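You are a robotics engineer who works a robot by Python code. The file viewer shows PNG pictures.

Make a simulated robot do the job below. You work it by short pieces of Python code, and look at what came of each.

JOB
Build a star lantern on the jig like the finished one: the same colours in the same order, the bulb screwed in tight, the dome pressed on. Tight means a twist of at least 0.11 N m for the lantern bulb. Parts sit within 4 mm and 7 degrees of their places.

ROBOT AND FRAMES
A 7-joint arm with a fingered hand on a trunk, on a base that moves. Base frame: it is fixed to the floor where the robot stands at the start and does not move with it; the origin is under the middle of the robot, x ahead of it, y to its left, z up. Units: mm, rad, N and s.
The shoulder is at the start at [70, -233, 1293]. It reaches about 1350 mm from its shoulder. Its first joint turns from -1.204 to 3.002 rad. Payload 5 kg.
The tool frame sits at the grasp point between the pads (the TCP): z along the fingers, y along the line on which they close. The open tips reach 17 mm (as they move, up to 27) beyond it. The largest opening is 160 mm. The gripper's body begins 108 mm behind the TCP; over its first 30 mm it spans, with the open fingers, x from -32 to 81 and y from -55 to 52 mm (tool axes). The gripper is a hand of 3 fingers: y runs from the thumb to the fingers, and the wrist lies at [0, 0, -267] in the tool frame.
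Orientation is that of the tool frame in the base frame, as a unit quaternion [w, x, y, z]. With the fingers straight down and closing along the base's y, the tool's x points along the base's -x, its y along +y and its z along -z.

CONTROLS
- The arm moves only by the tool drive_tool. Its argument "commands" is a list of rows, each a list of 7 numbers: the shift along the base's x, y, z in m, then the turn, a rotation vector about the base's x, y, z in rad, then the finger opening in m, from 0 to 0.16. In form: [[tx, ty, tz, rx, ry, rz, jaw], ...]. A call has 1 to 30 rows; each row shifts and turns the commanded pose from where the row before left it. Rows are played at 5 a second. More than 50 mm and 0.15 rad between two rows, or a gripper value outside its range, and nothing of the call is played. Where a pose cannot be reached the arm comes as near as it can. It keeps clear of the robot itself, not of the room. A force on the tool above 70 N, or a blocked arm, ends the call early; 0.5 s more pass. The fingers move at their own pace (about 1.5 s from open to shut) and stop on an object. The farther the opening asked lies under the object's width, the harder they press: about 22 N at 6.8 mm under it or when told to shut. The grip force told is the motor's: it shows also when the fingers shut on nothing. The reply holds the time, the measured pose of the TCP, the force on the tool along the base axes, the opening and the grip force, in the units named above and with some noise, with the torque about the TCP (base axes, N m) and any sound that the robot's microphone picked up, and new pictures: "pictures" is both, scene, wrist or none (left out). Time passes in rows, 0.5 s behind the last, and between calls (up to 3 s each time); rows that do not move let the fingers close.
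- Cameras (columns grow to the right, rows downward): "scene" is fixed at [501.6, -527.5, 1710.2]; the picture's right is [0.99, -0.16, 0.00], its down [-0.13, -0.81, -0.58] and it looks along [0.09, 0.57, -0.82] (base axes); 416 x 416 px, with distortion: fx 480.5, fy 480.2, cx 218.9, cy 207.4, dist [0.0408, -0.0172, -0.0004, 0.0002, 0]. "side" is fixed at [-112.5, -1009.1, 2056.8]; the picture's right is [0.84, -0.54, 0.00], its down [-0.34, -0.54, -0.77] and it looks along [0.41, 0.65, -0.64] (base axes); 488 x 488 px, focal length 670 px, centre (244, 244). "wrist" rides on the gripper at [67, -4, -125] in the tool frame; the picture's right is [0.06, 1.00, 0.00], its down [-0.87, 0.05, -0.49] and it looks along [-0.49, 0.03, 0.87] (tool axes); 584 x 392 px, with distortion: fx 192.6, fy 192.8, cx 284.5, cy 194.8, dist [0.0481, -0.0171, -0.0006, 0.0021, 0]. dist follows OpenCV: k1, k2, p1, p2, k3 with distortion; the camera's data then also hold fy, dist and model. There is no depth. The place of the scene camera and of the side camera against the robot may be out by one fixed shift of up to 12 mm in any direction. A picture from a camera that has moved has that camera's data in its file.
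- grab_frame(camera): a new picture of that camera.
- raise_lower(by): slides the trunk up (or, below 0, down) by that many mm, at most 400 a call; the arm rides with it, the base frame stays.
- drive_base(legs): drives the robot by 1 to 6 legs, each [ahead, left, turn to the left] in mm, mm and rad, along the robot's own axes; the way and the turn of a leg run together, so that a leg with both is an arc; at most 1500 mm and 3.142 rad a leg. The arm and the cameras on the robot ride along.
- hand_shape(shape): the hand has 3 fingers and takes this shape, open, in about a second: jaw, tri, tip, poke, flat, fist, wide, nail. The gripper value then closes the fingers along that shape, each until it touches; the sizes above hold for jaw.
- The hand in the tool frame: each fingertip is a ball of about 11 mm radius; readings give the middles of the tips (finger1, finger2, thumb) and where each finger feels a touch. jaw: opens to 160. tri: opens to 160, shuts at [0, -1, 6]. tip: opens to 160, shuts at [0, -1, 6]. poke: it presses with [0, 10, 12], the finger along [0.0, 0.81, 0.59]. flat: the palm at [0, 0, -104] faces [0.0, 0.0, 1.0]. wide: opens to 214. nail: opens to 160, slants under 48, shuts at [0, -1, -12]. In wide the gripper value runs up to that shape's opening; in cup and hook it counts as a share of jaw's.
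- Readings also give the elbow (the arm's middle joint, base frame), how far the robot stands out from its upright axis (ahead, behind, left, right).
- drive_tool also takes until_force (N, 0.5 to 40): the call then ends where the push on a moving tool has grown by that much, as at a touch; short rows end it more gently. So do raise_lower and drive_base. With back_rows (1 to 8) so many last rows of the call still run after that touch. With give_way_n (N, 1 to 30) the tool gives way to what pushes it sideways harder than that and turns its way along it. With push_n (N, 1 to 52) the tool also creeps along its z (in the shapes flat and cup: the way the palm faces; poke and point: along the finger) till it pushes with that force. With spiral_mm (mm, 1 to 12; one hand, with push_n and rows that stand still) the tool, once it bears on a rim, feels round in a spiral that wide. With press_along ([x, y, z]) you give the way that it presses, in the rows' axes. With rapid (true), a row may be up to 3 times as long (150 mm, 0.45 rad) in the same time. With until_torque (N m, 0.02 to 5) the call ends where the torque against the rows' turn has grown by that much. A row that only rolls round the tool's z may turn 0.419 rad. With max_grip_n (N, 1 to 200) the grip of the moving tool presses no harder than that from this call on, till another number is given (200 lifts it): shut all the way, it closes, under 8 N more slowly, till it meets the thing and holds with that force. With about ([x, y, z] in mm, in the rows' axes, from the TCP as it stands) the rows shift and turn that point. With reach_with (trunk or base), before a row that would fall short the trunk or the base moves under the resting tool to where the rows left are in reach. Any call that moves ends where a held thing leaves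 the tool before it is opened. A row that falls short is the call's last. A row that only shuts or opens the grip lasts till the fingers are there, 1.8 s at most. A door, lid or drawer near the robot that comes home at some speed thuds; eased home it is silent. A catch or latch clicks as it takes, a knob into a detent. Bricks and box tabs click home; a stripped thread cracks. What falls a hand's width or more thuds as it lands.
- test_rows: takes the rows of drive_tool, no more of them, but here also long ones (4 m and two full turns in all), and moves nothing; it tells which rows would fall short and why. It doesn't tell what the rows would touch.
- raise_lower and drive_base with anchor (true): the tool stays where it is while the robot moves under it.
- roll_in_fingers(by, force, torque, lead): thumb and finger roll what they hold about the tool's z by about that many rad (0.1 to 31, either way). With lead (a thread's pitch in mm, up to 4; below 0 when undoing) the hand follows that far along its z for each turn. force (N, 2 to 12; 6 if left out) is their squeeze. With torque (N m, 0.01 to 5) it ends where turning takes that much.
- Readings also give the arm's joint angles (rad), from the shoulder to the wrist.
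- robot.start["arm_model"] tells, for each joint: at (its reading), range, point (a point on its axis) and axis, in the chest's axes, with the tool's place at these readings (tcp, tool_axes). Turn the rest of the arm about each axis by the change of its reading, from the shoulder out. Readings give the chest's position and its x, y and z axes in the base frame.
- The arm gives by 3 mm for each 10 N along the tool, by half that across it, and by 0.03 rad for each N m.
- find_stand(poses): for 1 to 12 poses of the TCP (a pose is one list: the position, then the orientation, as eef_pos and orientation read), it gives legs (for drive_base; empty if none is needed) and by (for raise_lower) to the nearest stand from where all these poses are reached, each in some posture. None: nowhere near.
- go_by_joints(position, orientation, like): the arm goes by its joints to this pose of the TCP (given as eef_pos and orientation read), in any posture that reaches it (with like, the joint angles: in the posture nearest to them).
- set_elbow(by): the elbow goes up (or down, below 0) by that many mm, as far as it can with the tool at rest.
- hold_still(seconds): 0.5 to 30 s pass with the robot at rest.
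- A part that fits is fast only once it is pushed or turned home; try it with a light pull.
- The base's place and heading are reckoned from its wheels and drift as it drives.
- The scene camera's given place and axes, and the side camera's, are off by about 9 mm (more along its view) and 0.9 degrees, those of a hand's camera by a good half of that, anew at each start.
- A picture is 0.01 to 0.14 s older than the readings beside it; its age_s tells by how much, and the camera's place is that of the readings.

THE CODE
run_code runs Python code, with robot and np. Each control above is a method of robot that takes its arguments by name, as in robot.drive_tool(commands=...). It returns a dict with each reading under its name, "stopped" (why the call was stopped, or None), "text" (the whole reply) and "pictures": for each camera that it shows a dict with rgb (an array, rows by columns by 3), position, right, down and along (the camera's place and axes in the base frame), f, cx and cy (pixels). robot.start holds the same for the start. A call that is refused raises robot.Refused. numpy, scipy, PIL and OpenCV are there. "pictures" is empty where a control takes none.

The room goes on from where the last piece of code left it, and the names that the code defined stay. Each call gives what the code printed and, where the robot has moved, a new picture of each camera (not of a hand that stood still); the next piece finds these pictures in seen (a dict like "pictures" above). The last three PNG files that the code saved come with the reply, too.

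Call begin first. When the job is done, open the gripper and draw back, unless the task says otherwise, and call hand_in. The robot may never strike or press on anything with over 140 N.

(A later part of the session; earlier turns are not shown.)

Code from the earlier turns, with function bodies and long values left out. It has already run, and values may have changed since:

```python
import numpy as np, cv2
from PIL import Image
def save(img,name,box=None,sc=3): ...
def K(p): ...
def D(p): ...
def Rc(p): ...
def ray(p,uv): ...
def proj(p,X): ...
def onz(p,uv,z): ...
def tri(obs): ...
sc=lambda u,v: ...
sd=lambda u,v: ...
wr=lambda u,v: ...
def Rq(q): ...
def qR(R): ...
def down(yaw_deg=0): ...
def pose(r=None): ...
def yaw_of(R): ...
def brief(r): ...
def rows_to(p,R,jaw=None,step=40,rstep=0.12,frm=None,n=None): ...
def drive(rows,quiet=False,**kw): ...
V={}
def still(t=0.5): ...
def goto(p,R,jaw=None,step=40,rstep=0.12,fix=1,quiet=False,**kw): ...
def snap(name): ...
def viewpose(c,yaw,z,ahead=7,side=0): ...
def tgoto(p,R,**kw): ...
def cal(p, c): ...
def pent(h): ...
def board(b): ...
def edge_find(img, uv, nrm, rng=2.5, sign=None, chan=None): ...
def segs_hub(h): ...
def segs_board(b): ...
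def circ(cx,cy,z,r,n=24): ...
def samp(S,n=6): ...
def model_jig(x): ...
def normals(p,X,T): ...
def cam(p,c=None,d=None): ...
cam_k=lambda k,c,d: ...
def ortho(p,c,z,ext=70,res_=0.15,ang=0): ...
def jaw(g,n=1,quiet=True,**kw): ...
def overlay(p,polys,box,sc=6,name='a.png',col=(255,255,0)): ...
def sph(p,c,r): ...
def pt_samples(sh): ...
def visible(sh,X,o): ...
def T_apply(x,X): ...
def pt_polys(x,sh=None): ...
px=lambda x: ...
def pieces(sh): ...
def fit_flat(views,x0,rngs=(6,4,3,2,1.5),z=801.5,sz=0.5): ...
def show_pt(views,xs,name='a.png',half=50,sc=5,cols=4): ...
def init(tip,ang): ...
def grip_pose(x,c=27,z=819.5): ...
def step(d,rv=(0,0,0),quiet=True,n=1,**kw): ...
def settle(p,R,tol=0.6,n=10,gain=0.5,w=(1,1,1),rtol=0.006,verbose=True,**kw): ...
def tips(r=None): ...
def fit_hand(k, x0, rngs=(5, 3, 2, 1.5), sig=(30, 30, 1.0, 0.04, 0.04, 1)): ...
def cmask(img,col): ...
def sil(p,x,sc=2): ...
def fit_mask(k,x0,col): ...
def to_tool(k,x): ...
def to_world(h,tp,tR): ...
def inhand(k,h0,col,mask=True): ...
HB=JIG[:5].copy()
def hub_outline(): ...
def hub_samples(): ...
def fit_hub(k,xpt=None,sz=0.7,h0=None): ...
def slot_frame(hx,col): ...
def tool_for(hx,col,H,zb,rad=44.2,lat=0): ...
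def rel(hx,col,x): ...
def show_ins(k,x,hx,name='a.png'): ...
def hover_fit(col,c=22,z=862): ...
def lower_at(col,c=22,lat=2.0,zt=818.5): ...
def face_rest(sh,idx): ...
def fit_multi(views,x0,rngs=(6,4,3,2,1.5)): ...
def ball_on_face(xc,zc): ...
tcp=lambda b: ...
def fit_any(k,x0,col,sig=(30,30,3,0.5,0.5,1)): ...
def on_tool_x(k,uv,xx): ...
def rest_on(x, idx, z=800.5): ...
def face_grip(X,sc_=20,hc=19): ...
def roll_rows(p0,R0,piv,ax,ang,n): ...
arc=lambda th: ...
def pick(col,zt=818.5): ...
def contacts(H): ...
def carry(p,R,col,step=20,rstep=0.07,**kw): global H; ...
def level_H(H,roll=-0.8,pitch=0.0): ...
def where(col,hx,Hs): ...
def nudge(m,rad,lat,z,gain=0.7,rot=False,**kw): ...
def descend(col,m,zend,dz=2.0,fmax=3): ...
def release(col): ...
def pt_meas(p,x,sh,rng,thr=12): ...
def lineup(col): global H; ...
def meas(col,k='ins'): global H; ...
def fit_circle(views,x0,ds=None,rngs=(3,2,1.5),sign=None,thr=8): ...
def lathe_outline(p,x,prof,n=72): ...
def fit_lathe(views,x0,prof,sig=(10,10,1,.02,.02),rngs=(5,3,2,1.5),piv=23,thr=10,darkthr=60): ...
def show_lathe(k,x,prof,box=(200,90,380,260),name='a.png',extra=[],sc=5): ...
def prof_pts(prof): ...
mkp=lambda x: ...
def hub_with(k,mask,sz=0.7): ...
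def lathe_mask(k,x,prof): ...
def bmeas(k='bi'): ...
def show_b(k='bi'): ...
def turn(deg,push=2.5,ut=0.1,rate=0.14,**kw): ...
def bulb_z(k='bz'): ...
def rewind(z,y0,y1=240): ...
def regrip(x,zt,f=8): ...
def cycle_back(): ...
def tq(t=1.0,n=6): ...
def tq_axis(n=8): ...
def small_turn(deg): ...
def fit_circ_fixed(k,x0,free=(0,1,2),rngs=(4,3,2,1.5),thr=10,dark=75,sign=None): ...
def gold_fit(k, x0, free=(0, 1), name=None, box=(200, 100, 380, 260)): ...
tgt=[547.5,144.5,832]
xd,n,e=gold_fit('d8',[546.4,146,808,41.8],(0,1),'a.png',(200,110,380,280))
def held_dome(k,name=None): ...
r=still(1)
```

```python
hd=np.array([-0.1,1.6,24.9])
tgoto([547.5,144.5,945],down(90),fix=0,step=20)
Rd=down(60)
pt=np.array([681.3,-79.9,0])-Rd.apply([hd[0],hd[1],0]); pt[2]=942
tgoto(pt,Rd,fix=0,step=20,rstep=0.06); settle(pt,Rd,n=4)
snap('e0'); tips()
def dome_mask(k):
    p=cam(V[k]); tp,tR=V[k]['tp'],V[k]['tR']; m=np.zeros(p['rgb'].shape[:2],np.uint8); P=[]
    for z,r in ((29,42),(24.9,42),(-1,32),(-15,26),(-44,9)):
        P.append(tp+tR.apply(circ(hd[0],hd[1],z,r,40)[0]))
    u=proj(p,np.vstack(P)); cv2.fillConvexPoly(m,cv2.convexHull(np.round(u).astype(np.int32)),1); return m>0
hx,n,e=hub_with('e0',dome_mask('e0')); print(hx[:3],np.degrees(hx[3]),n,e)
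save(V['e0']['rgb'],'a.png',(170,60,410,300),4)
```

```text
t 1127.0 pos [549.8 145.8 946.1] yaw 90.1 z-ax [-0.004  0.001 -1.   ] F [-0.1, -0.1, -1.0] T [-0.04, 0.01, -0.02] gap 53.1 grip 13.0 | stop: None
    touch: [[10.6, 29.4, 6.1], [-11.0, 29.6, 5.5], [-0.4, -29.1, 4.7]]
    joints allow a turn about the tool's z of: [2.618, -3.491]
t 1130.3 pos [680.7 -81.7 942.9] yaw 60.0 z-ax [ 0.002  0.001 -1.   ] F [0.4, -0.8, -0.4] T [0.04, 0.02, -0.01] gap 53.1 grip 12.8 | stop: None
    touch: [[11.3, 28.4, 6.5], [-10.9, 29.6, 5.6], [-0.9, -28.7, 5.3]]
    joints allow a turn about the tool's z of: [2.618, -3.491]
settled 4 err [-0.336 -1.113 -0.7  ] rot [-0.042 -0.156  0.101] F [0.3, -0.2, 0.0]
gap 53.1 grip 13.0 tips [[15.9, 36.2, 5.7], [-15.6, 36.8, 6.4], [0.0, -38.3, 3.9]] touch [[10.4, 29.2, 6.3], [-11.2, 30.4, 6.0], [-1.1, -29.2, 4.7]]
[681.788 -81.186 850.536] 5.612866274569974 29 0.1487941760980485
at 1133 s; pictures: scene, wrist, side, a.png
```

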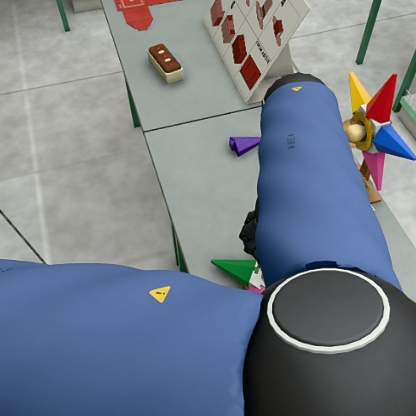

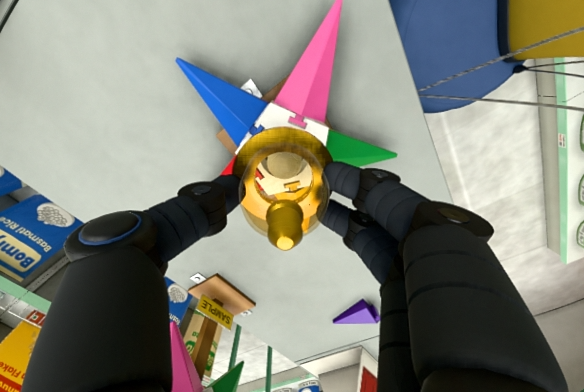

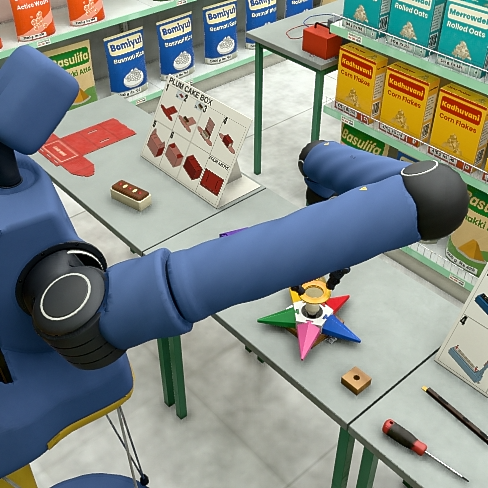

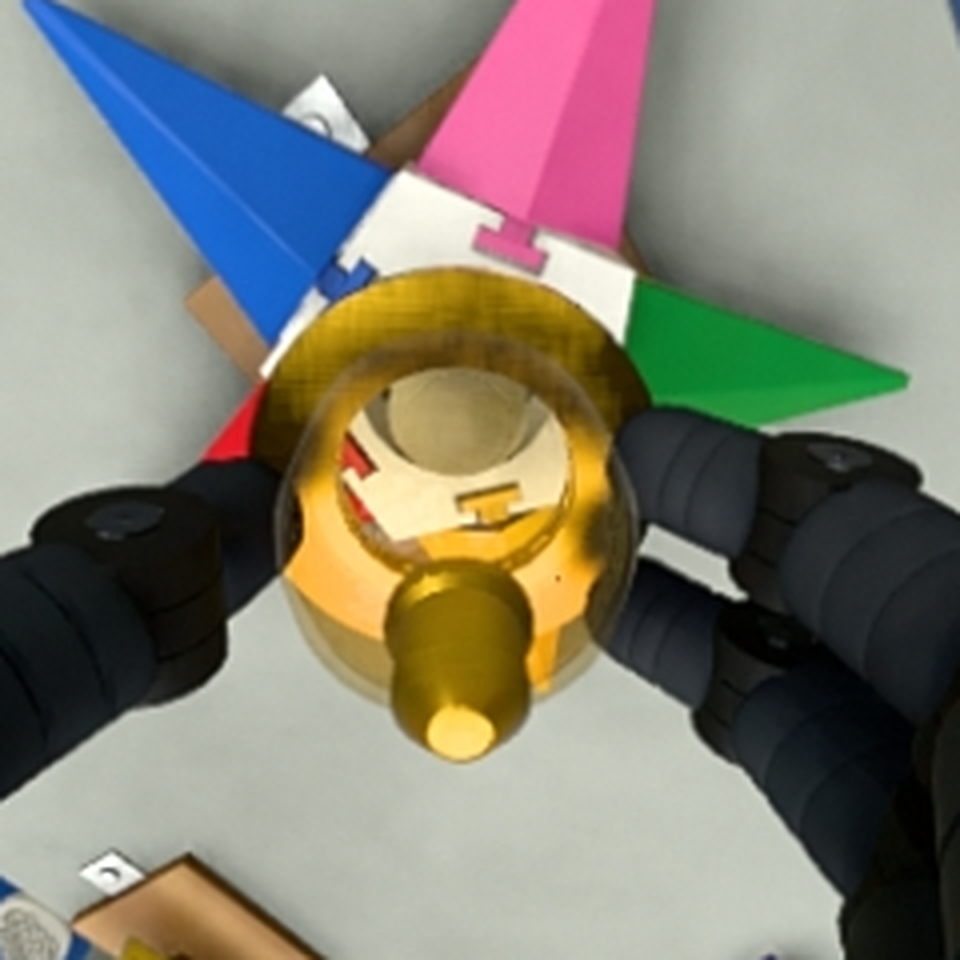

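```python
def show_hub(k,hx,name='a.png',box=(190,70,390,270),sc=5):
    p=cam(V[k]); polys=[T_apply(px(hx),o) for o in hub_outline()]
    C=circ(hx[0],hx[1],hx[2],27.4,60)[0]; polys.append(np.vstack([C,C[:1]]))
    overlay(p,polys,box,sc,name,(0,255,255))
for z in (915,889):
    pt[2]=z
    goto(pt,Rd,fix=0,step=7,until_force=4); settle(pt,Rd,n=4)
    k='e%d'%z; snap(k); hx,n,e=hub_with(k,dome_mask(k),sz=0.3); print(k,hx[:3],np.degrees(hx[3]),n,e,'hub in tool',to_tool(k,px(hx))[:3],held_dome(k)[1:])
show_hub(k,hx)
```

```text
t 1134.8 pos [683.3 -80.6 914.7] yaw 59.7 z-ax [-0.004 -0.005 -1.   ] F [0.7, 0.0, 0.1] T [-0.01, 0.01, 0.02] gap 53.1 grip 12.9 | stop: None
    touch: [[10.9, 29.0, 5.6], [-10.7, 30.1, 5.5], [-0.2, -28.9, 5.3]]
    joints allow a turn about the tool's z of: [2.618, -3.491]
settled 4 err [-1.136  1.187 -0.1  ] rot [-0.282 -0.428  0.158] F [-0.1, 0.1, 0.5]
e915 [682.574 -79.673 847.633] 5.921950270523455 24 0.18583438617326817 hub in tool [-0.545 -0.232 67.072] (array([-0.445,  1.373, 24.901]), np.int64(11), np.float64(0.346201792178465))
t 1138.7 pos [682.7 -81.9 890.4] yaw 59.6 z-ax [-0.005 -0.003 -1.   ] F [-1.2, 0.5, -0.4] T [0.0, 0.03, 0.01] gap 53.1 grip 12.6 | stop: None
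    touch: [[11.1, 29.4, 5.8], [-11.9, 30.3, 5.7], [-1.3, -28.9, 4.9]]
    joints allow a turn about the tool's z of: [2.618, -3.491]
settled 2 err [0.264 0.187 0.1  ] rot [-0.198 -0.115  0.001] F [0.0, -0.1, -1.6]
e889 [680.908 -79.945 847.688] 9.177843239994717 26 0.4602694036624558 hub in tool [ 0.272  2.47  41.604] (array([-0.458,  0.782, 24.902]), np.int64(16), np.float64(0.24983614682743688))
at 1140 s; pictures: scene, wrist, side, a.png
```

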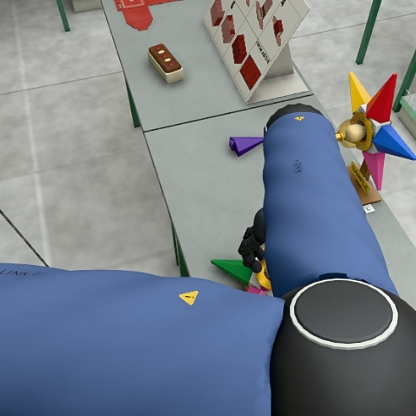

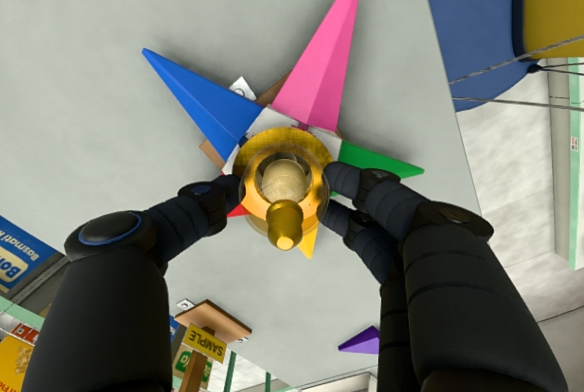

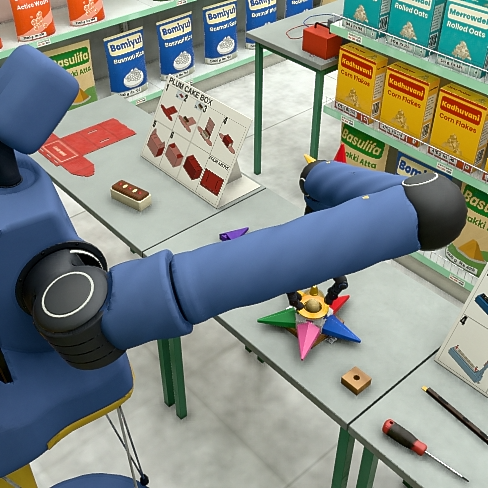

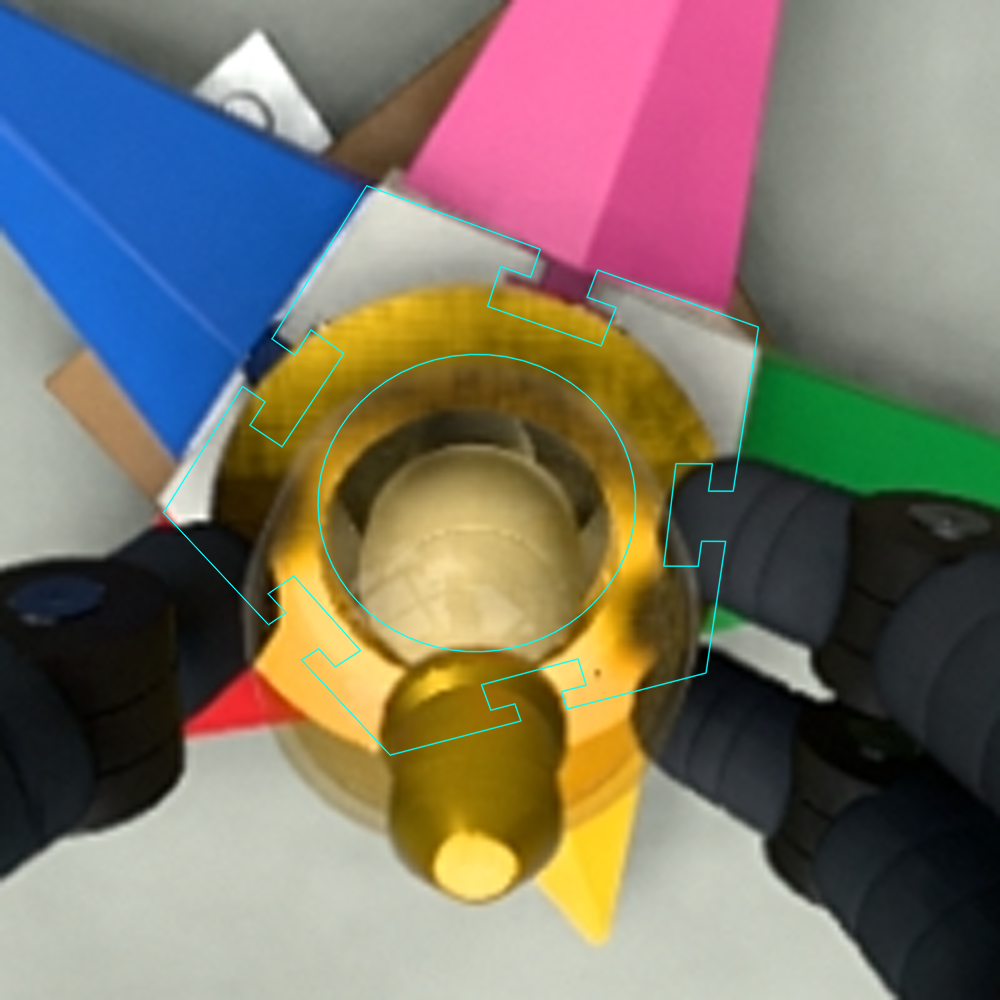

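```python
h0=np.r_[HB[:3],HB[4]]; print(h0)
show_hub('e889',h0,'a.png')
show_hub('e915',h0,'b.png')
print(to_tool('e889',px(h0))[:3])
```

```text
[681.346 -79.901 847.532   0.109]
[ 0.015  2.113 41.761]
at 1140 s; pictures: a.png, b.png
```

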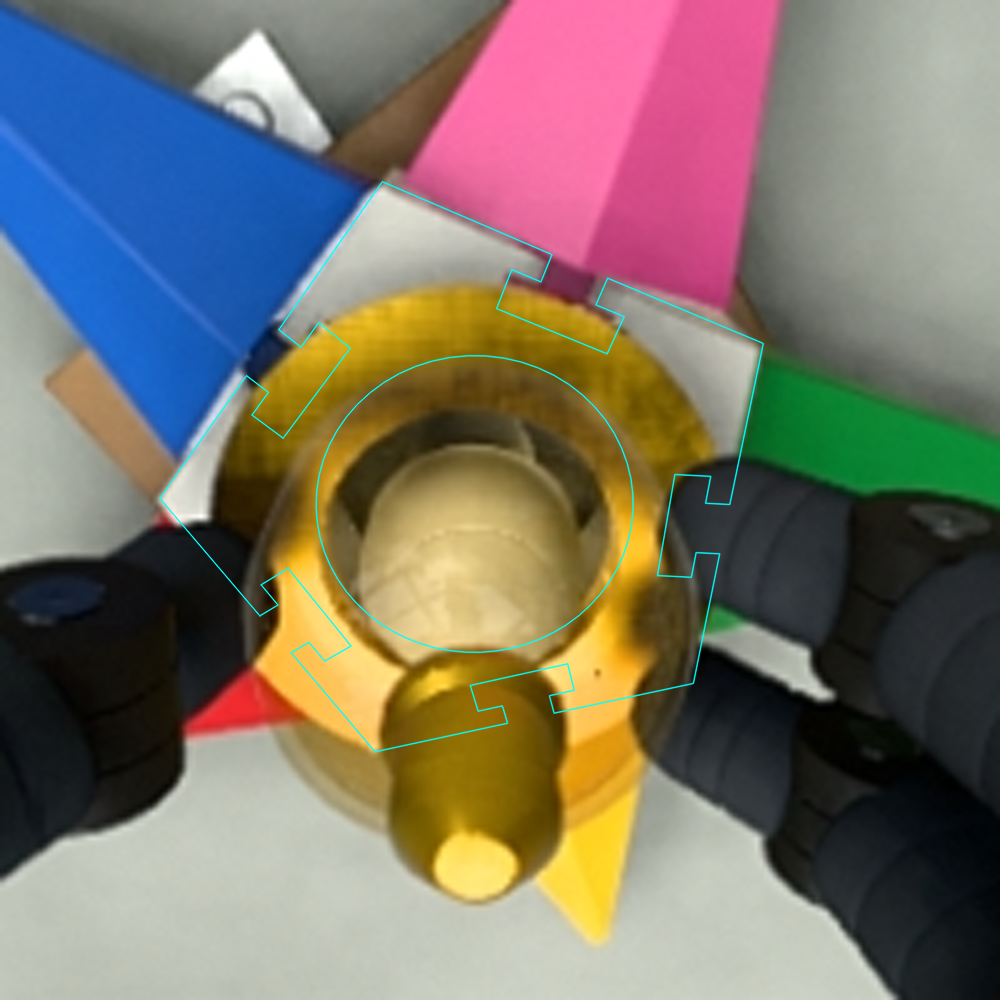

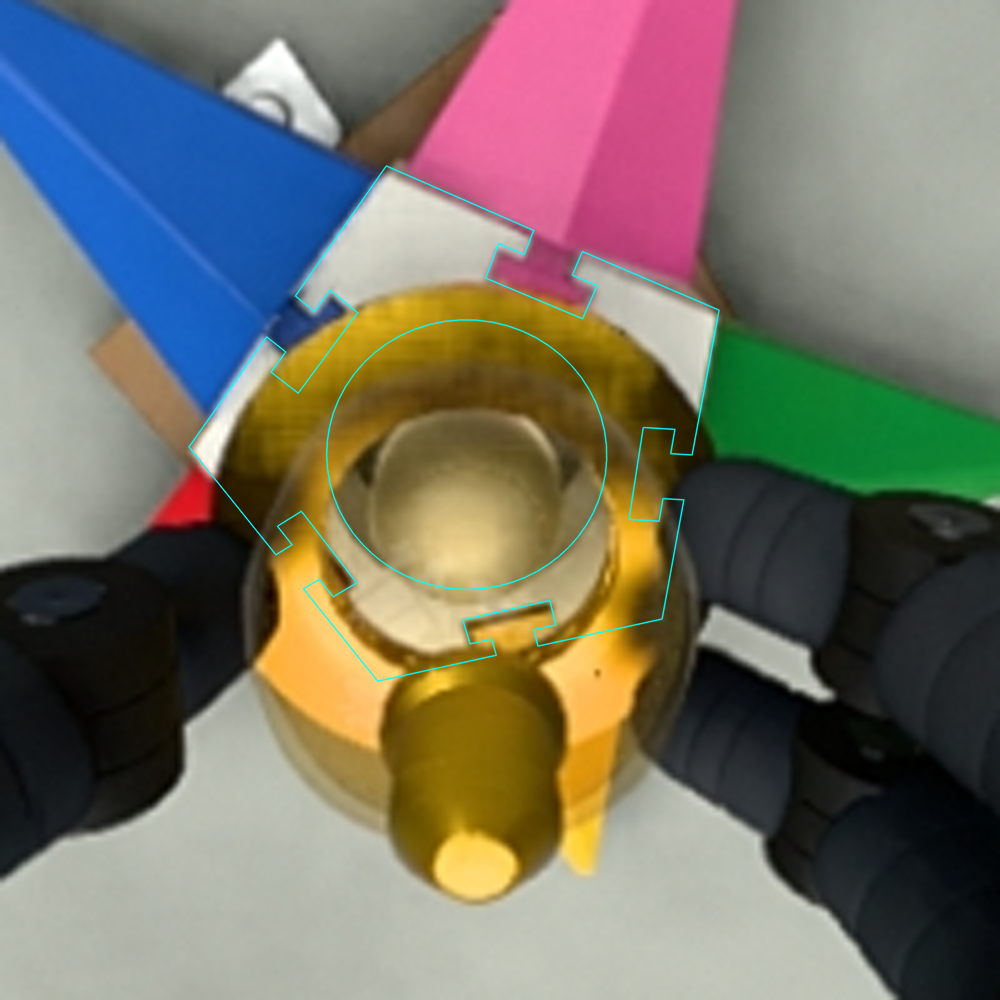

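```python
import re
def snd(r):
    for l in r['text'].split('\n'):
        if 'sound' in l.lower() or 'click' in l.lower() or 'hear' in l.lower(): print('   >>',l)
for i in range(10):
    p1,R1=pose(); e=pt-p1; e[2]=0
    r=step(np.clip(e*0.4,-.5,.5)+[0,0,-2.0],until_force=4); snd(r); st=r['stopped']
    r=still(); snd(r); print(i,pose()[0],r['mean force'],r['torque'],st)
    if st or r['mean force'][2]>3: break
snap('f0'); tips(); show_hub('f0',h0,'a.png')
```

```text
0 [683.5 -81.8 886.6] [-0.4, -0.17, -0.45] [0.05, -0.01, -0.01] None
1 [680.9 -80.  884.5] [0.23, 0.33, -0.31] [-0.01, -0.01, -0.01] None
2 [682.9 -80.4 882.1] [0.22, -0.05, -0.15] [-0.01, -0.02, 0.03] None
3 [683.5 -81.6 881.6] [-0.44, -0.15, -0.46] [0.01, 0.01, 0.01] None
4 [684.5 -79.5 879.2] [0.15, -0.1, -0.71] [0.03, -0.03, -0.01] None
5 [682.1 -81.4 877.3] [-0.08, 0.2, -0.62] [0.0, 0.0, -0.02] None
6 [681.  -80.3 875.5] [0.25, 0.6, 1.09] [0.05, 0.08, -0.01] None
   >> heard: snap
7 [682.7 -80.6 876.4] [-0.02, 2.65, 0.73] [0.05, 0.12, -0.01] stopped in row 1: the force on the tool changed by as much as was asked; the commanded pose now lies on the row's line, as far along as the tool got
gap 52.7 grip 13.0 tips [[15.9, 36.2, 5.7], [-15.6, 36.8, 6.4], [0.0, -38.3, 3.9]] touch [[10.9, 29.0, 6.4], [-10.4, 30.1, 6.3], [-1.5, -28.1, 5.6]]
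at 1150 s; pictures: scene, wrist, side, a.png
```

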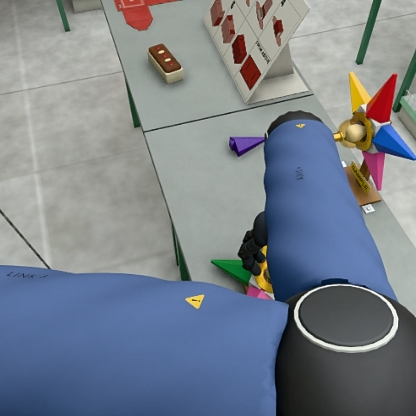

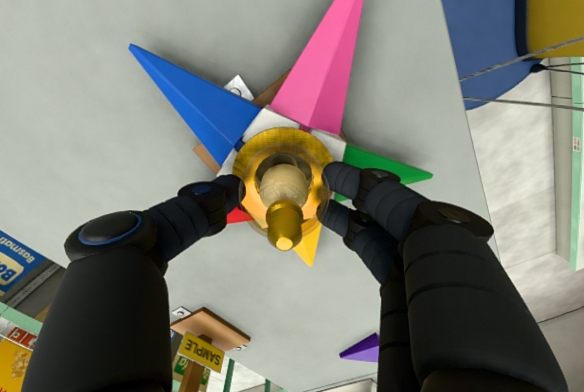

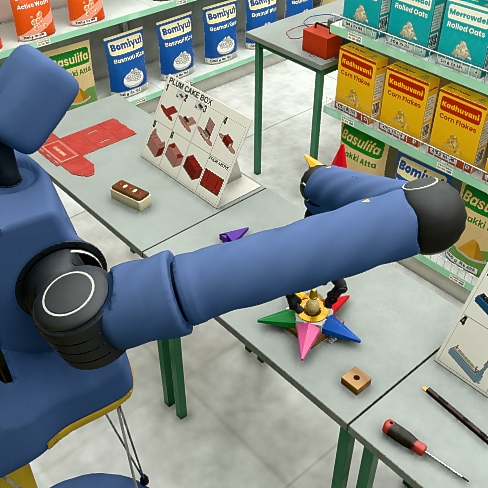

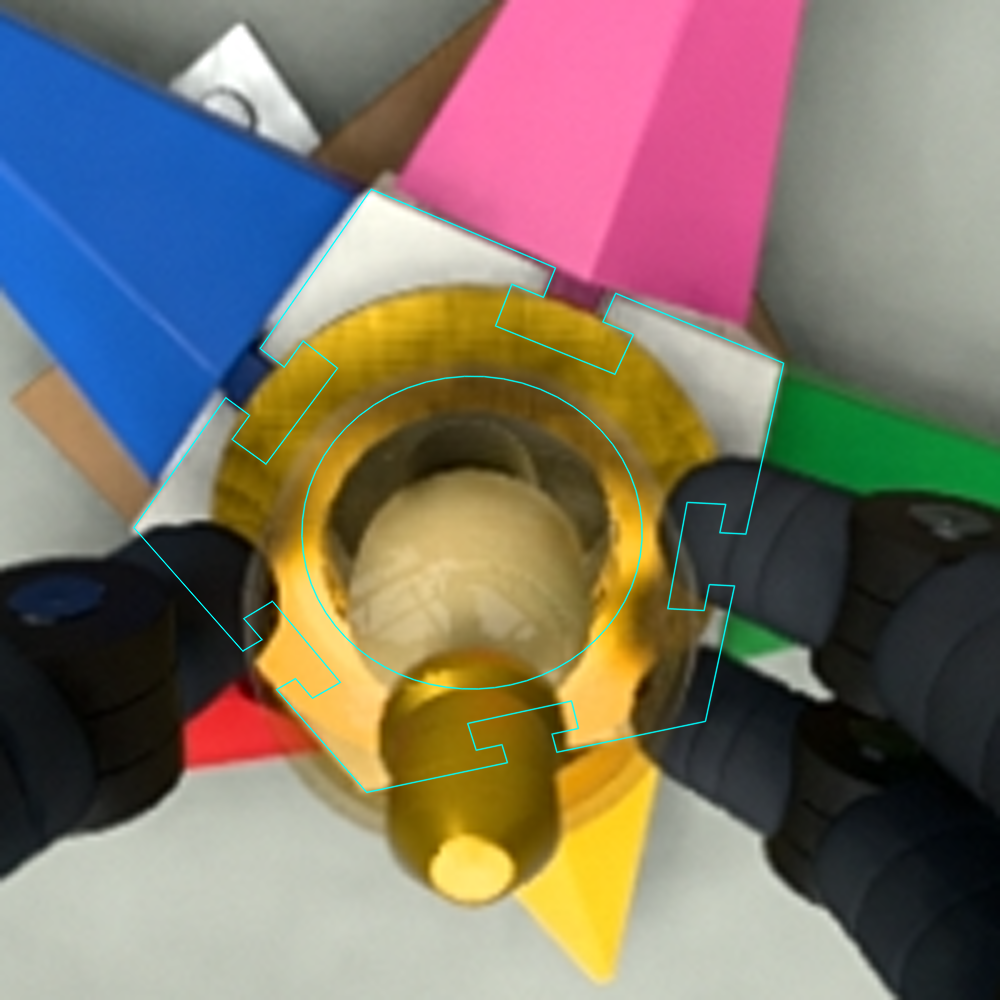

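```python
for i in range(6):
    r=step([0,0,-1.3],until_force=12); snd(r); st=r['stopped']
    r=still(); snd(r); print('press',i,pose()[0],r['mean force'],r['torque'],st)
    if r['mean force'][2]>13: break
tips()
snap('f1')
for i in range(10):
    r=step([0,0,1.2]); snd(r)
    r=still(); snd(r); print('ease',i,pose()[0],r['mean force'],r['torque'])
    if r['mean force'][2]<1.5: break
snap('f2'); show_hub('f2',h0,'a.png')
```

```text
press 0 [682.7 -80.8 876.2] [0.24, 4.54, 3.05] [0.05, 0.07, 0.02] None
press 1 [682.4 -79.  875.5] [1.51, 2.01, 7.84] [0.07, 0.03, 0.03] None
press 2 [682.6 -79.2 875.3] [-0.34, 3.64, 10.31] [0.06, 0.03, 0.01] None
press 3 [682.5 -79.  875.1] [0.58, 1.48, 12.89] [0.04, 0.05, 0.04] None
press 4 [682.8 -80.  874.9] [0.45, 1.13, 15.06] [0.07, 0.07, 0.0] None
gap 53.1 grip 13.3 tips [[15.9, 36.2, 5.7], [-15.6, 36.8, 6.4], [0.0, -38.3, 3.9]] touch [[10.6, 29.4, 6.3], [-11.4, 29.6, 6.7], [-0.7, -29.0, 3.6]]
ease 0 [682.7 -80.2 875. ] [0.79, 2.41, 12.88] [0.03, 0.05, 0.05]
ease 1 [682.7 -80.2 875.1] [1.66, 3.63, 10.67] [0.05, 0.03, 0.04]
ease 2 [682.9 -80.2 875.2] [-0.78, 2.44, 8.49] [-0.01, 0.03, 0.07]
ease 3 [682.7 -80.2 875.4] [1.25, 1.73, 5.67] [0.02, 0.02, 0.0]
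ease 4 [682.2 -80.3 876.5] [0.29, 2.32, 2.69] [0.03, 0.03, 0.05]
ease 5 [682.2 -80.4 876.7] [-0.42, 2.49, 0.97] [0.04, 0.06, 0.04]
at 1161 s; pictures: scene, wrist, side, a.png
```

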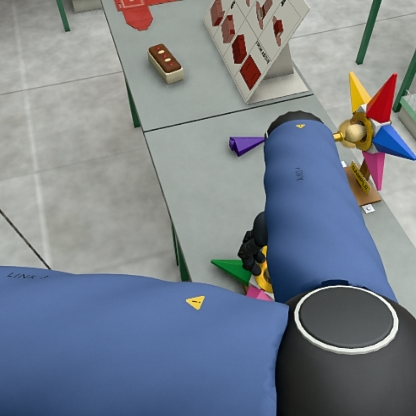

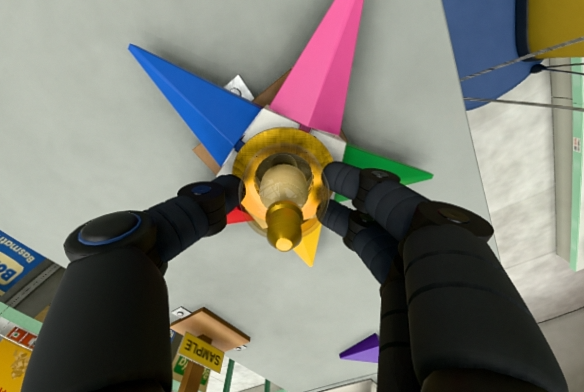

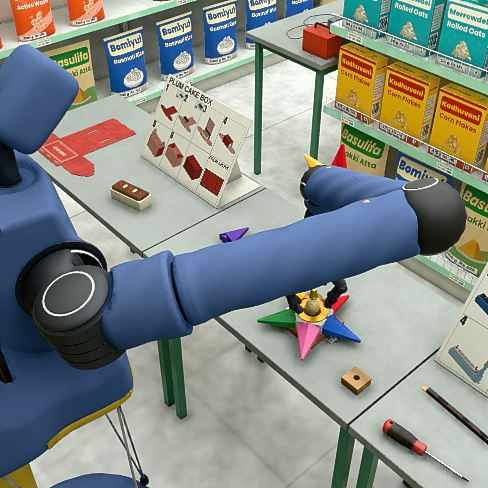

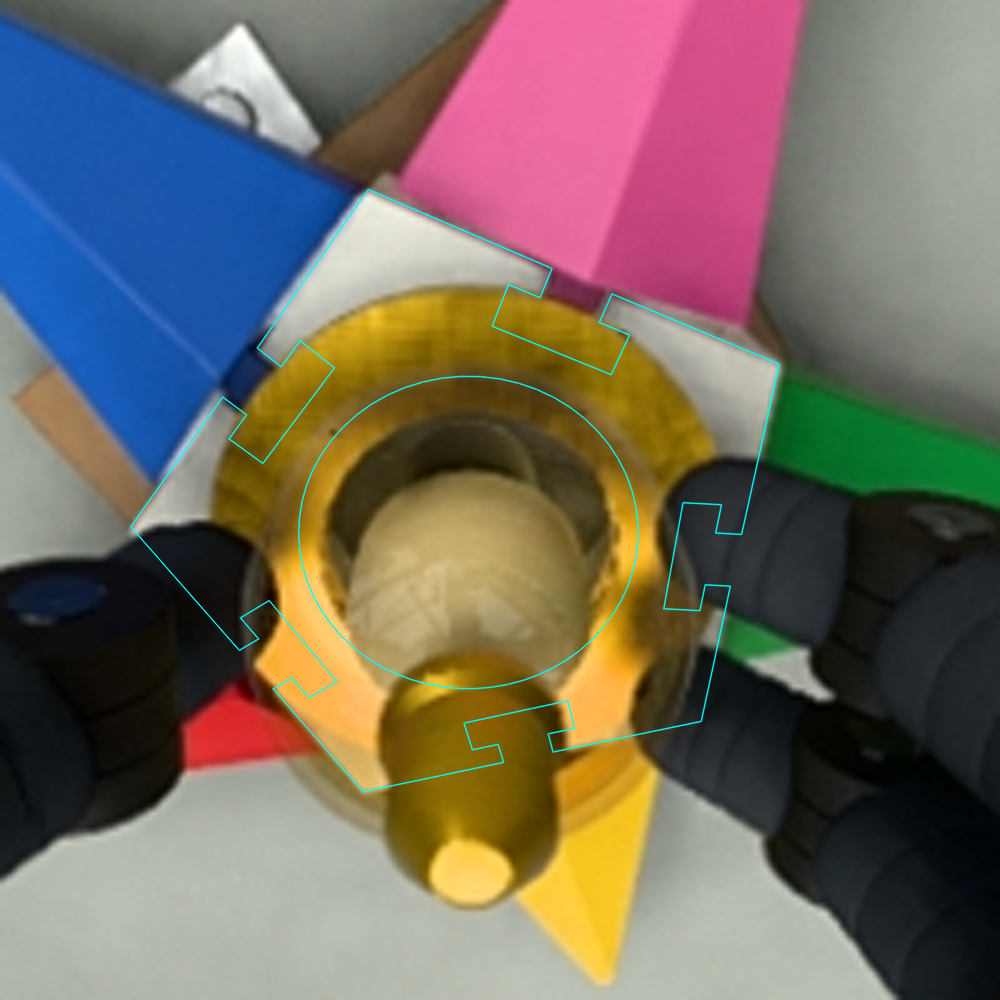

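```python
up=0
for i in range(4):
    r=step([0,0.3 if i<2 else 0,0.9]); snd(r); up+=0.9
    r=still(0.8); snd(r); print('pull',i,pose()[0],r['mean force'],r['torque'])
    if r['mean force'][2]<-2.2 or pose()[0][2]>878.5: break
snap('f3')
for i in range(8):
    r=step([0,0,-1.0]); snd(r)
    r=still(); snd(r); print('back',i,pose()[0],r['mean force'],r['torque'])
    if r['mean force'][2]>3: break
snap('f4')
Image.fromarray(np.hstack([cv2.resize(V[k]['rgb'][60:290,170:400],None,fx=3,fy=3,interpolation=cv2.INTER_CUBIC) for k in ('f3','f4')])).save('a.png')
```

```text
pull 0 [682.2 -80.3 877.1] [-0.61, 0.94, -1.86] [0.03, 0.03, 0.01]
pull 1 [682.8 -80.2 876.8] [0.03, 0.56, -2.26] [0.04, 0.07, -0.01]
back 0 [683.8 -80.1 877.4] [1.09, -0.09, -1.82] [0.0, -0.02, 0.03]
back 1 [683.5 -79.9 877.3] [1.84, -1.02, 0.54] [0.0, -0.01, 0.0]
back 2 [683.5 -80.1 877.1] [3.51, 0.29, 2.36] [-0.01, -0.02, 0.01]
back 3 [682.2 -79.9 875.1] [1.22, 0.88, 4.84] [0.04, 0.04, -0.01]
at 1168 s; pictures: scene, wrist, side, a.png
```

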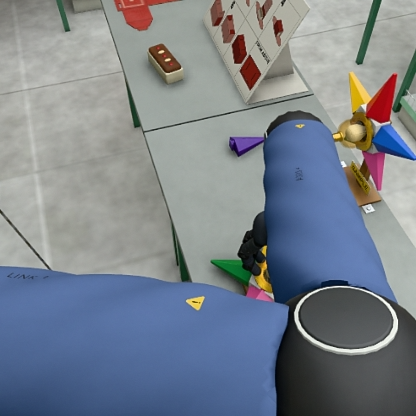

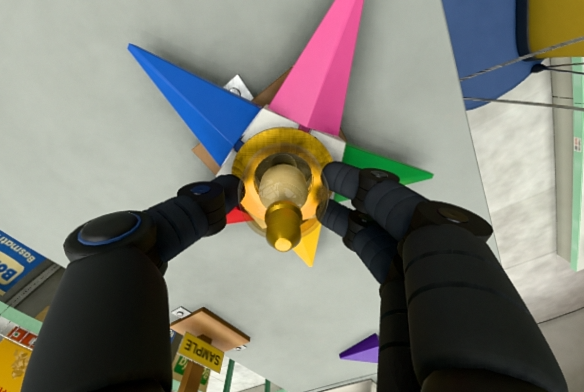

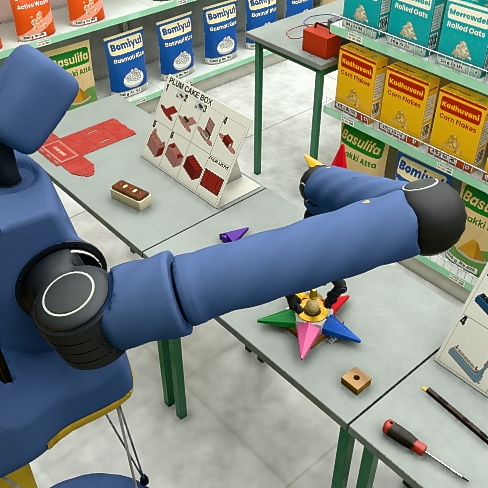

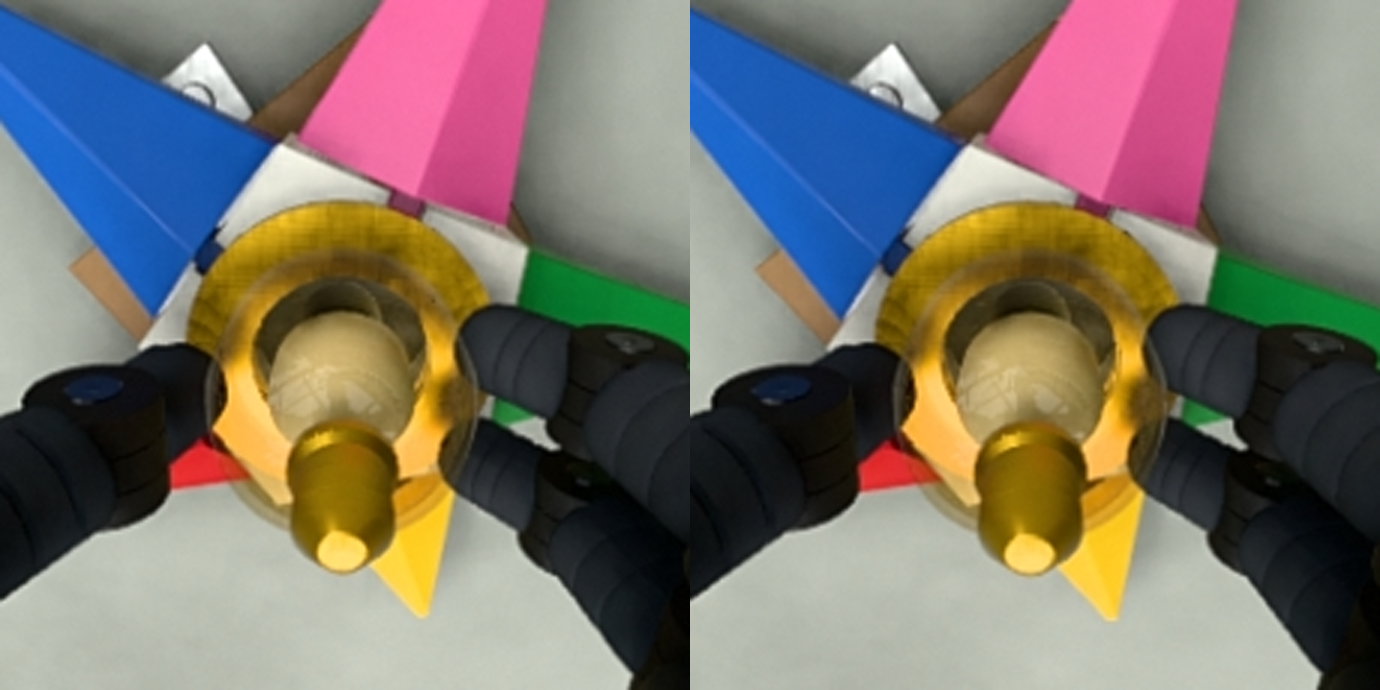

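```python
r=step([0,0,1.0]); 
for g in (52,58,66,80):
    r=jaw(g,n=2); snd(r); print(g,r['force'],r['finger_gap'],r['grip_force'])
p1,R1=pose()
goto(p1+[0,0,75],Rd,fix=0,step=15)
jaw(160,n=3)
tgoto(viewpose([681.3,-79.9],60,965,ahead=-25),Rd,fix=0,step=20)
snap('g0'); hx,n,e=hub_with('g0',np.zeros((392,584),bool),sz=0.3); print(hx[:3],np.degrees(hx[3]),n,e)
xd,n,e=gold_fit('g0',[681.3,-79.9,851.5,41.8],(0,1,3)); print(xd,n,e)
C=circ(*xd,60)[0]
overlay(cam(V['g0']),[T_apply(px(h0),o) for o in hub_outline()]+[np.vstack([C,C[:1]])],(150,20,430,300),4,'a.png',(0,255,255))
```

```text
52 [-0.3, 0.6, 2.5] 53.3 6.7
58 [-0.5, -0.2, 0.2] 57.2 0.1
66 [0.4, -0.2, 0.8] 65.3 0.1
80 [-0.8, -0.6, -0.4] 79.0 0.1
t 1173.5 pos [683.2 -81.2 950. ] yaw 59.6 z-ax [ 0.003 -0.001 -1.   ] F [-0.6, -0.6, 0.5] T [0.0, 0.03, 0.0] gap 79.0 grip 0.0 | stop: None
    joints allow a turn about the tool's z of: [2.618, -3.491]
t 1175.9 pos [ 668.5 -101.1  964.6] yaw 60.3 z-ax [ 0.003  0.002 -1.   ] F [0.4, -0.5, -0.5] T [0.0, 0.02, 0.0] gap 159.6 grip 0.1 | stop: None
    joints allow a turn about the tool's z of: [2.618, -3.491]
[680.566 -80.098 848.704] 6.60696531051318 86 0.22989014815110728
[680.293 -80.039 851.5    41.265] 40 0.11808786553237903
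at 1176 s; pictures: scene, wrist, side, a.png
```

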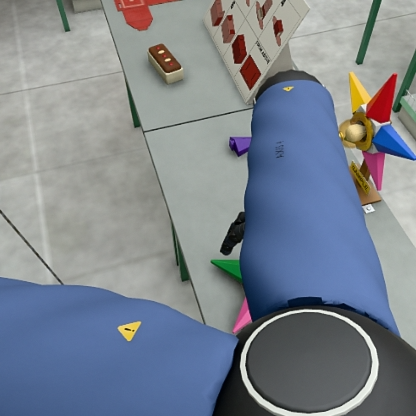

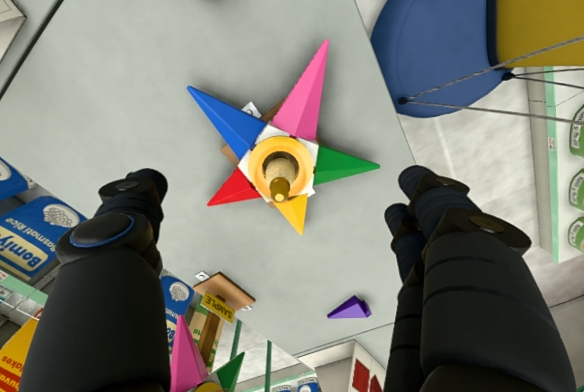

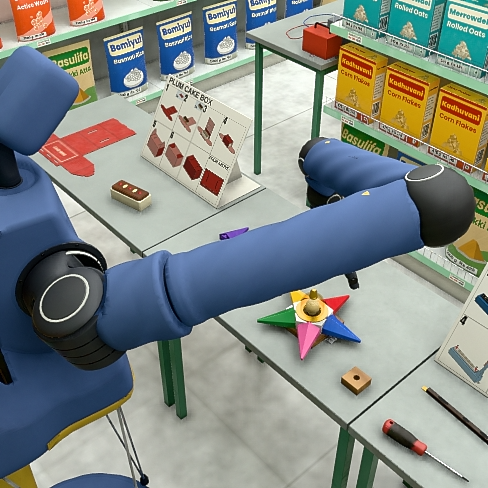

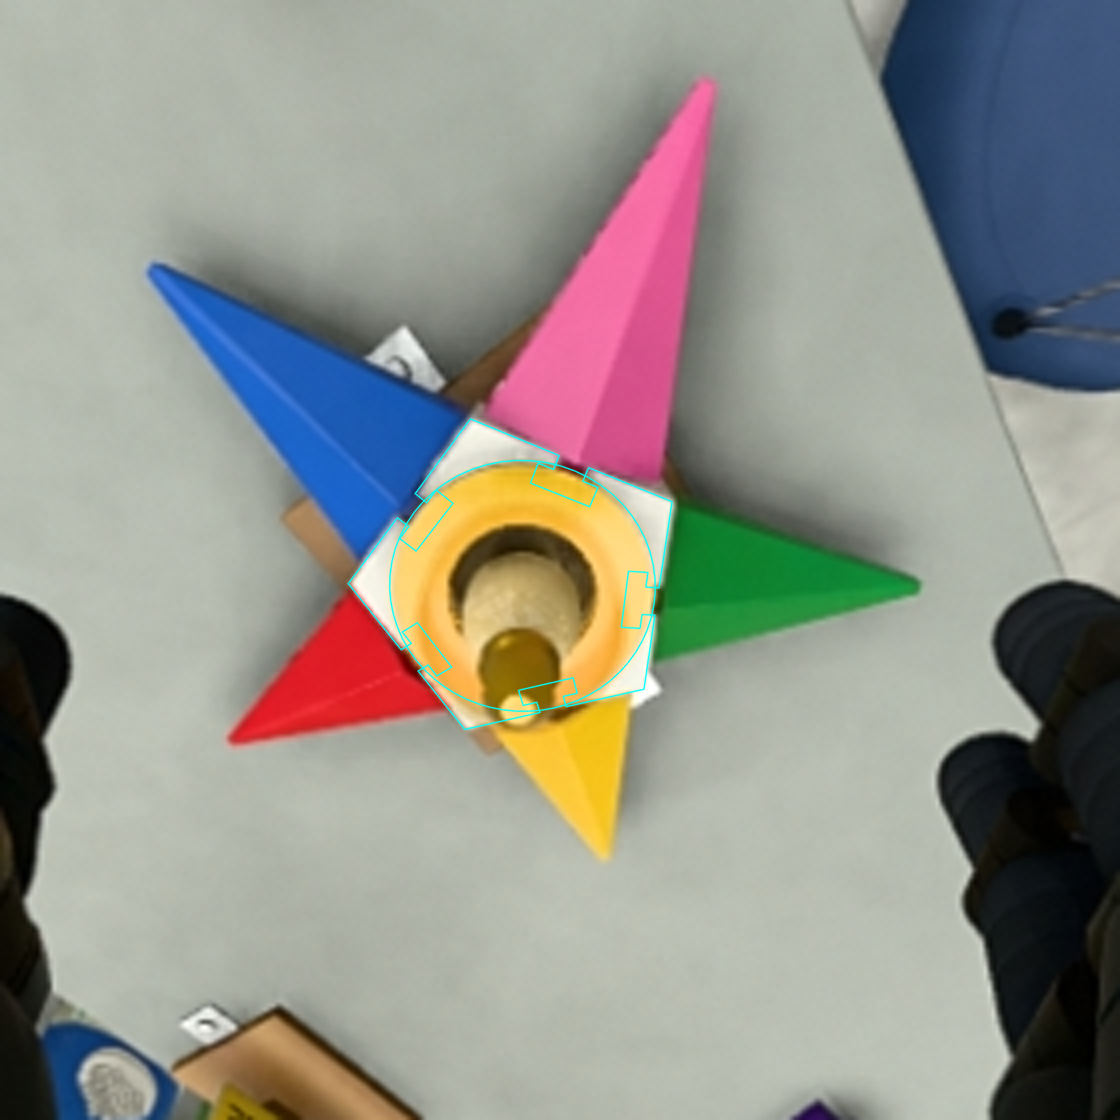

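```python
smp=seen['scene']['rgb'].copy()
tgoto([640,-110,1040],down(30),fix=0,step=25)
tgoto([520,-130,1060],down(0),fix=0,step=25)
snap('g1')
sc_=robot.grab_frame(camera='scene')['pictures']['scene']['rgb']; sd_=robot.grab_frame(camera='side')['pictures']['side']['rgb']
save(V['g1']['rgb'],'a.png',None,2)
a=cv2.resize(smp[60:210,286:416],None,fx=4,fy=4,interpolation=cv2.INTER_CUBIC); b=cv2.resize(sd_[235:385,235:385],None,fx=4,fy=4,interpolation=cv2.INTER_CUBIC)
Image.fromarray(np.hstack([a,b])).save('b.png')
```

```text
t 1177.8 pos [ 639.  -111.7 1041. ] yaw 29.8 z-ax [-0.006  0.007 -1.   ] F [0.8, -0.3, 0.1] T [0.02, 0.01, 0.02] gap 159.6 grip 0.1 | stop: None
    joints allow a turn about the tool's z of: [1.92, -4.014]
t 1179.2 pos [ 521.4 -131.2 1057.8] yaw 0.2 z-ax [ 0.006 -0.006 -1.   ] F [-0.6, -0.7, -0.4] T [0.03, 0.02, 0.0] gap 159.6 grip 0.1 | stop: None
    joints allow a turn about the tool's z of: [1.222, -4.712]
at 1180 s; pictures: scene, wrist, side, a.png, b.png
```

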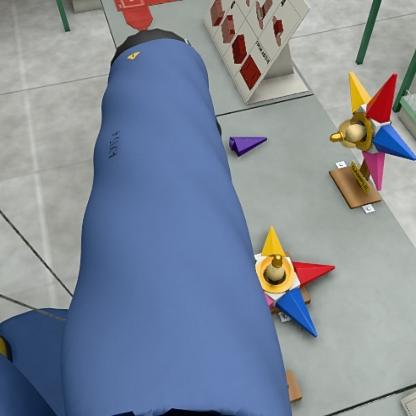

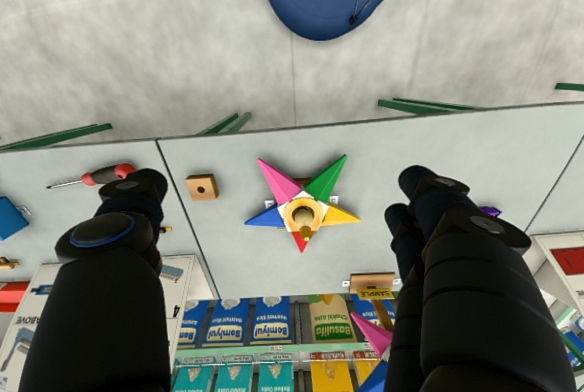

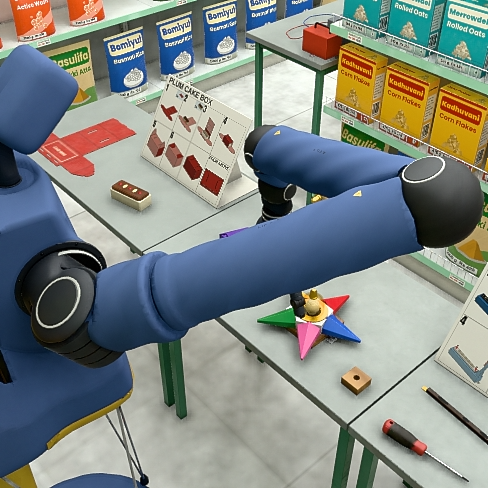

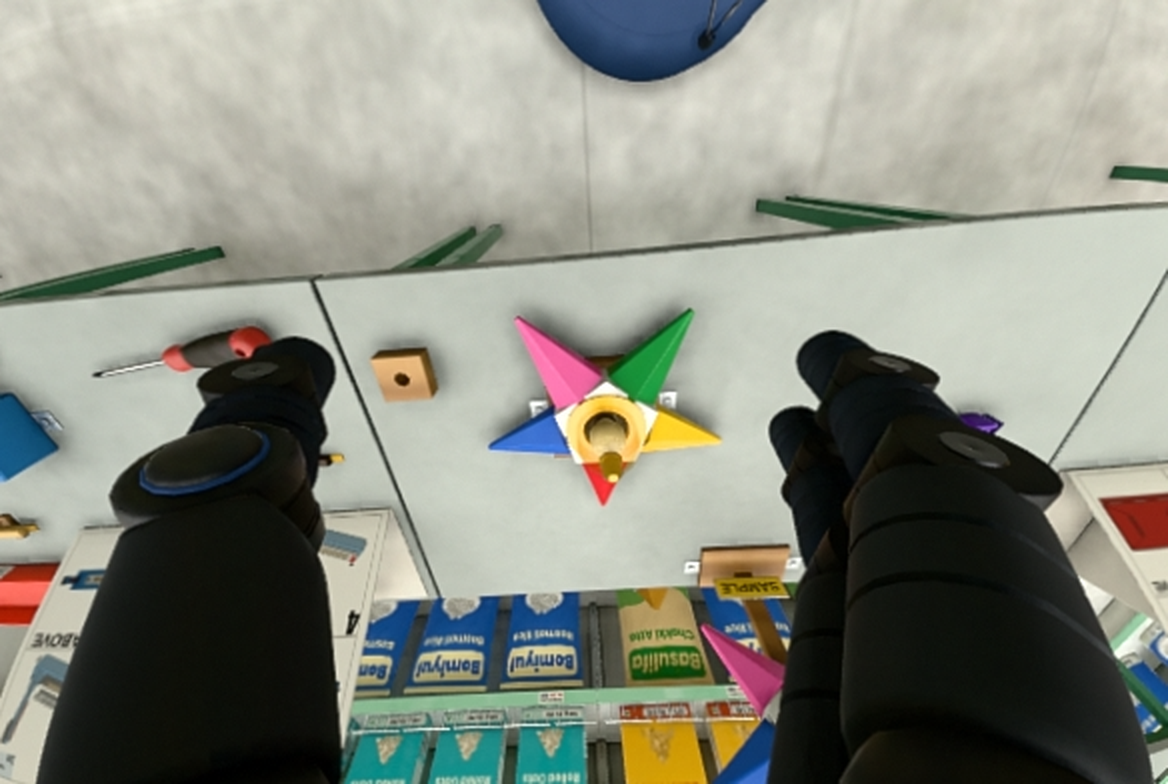

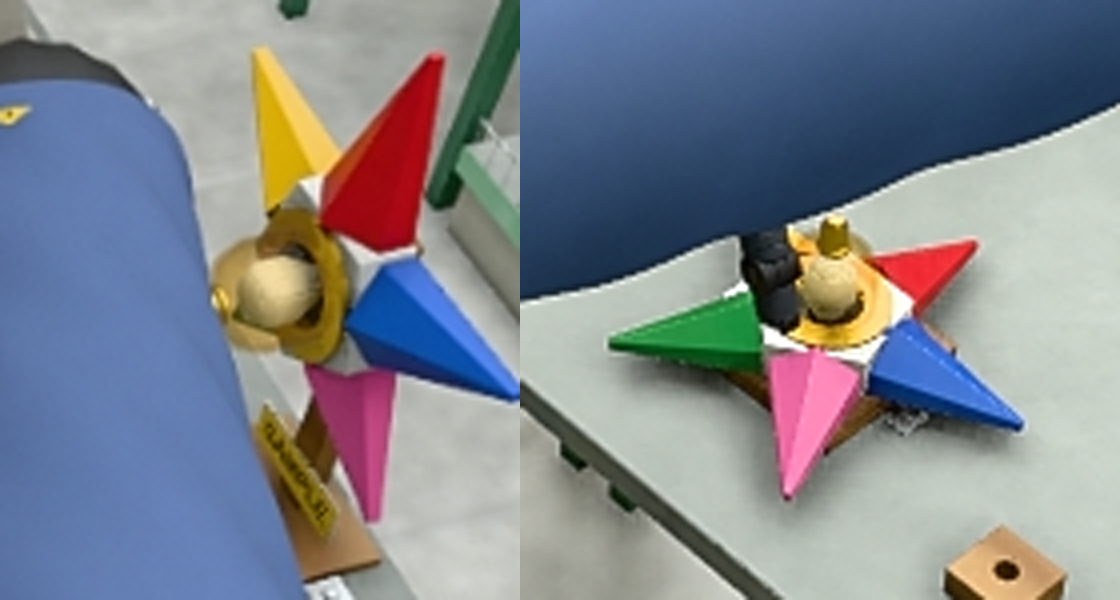

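Request:
hand_in()

```text
Handed in.
```

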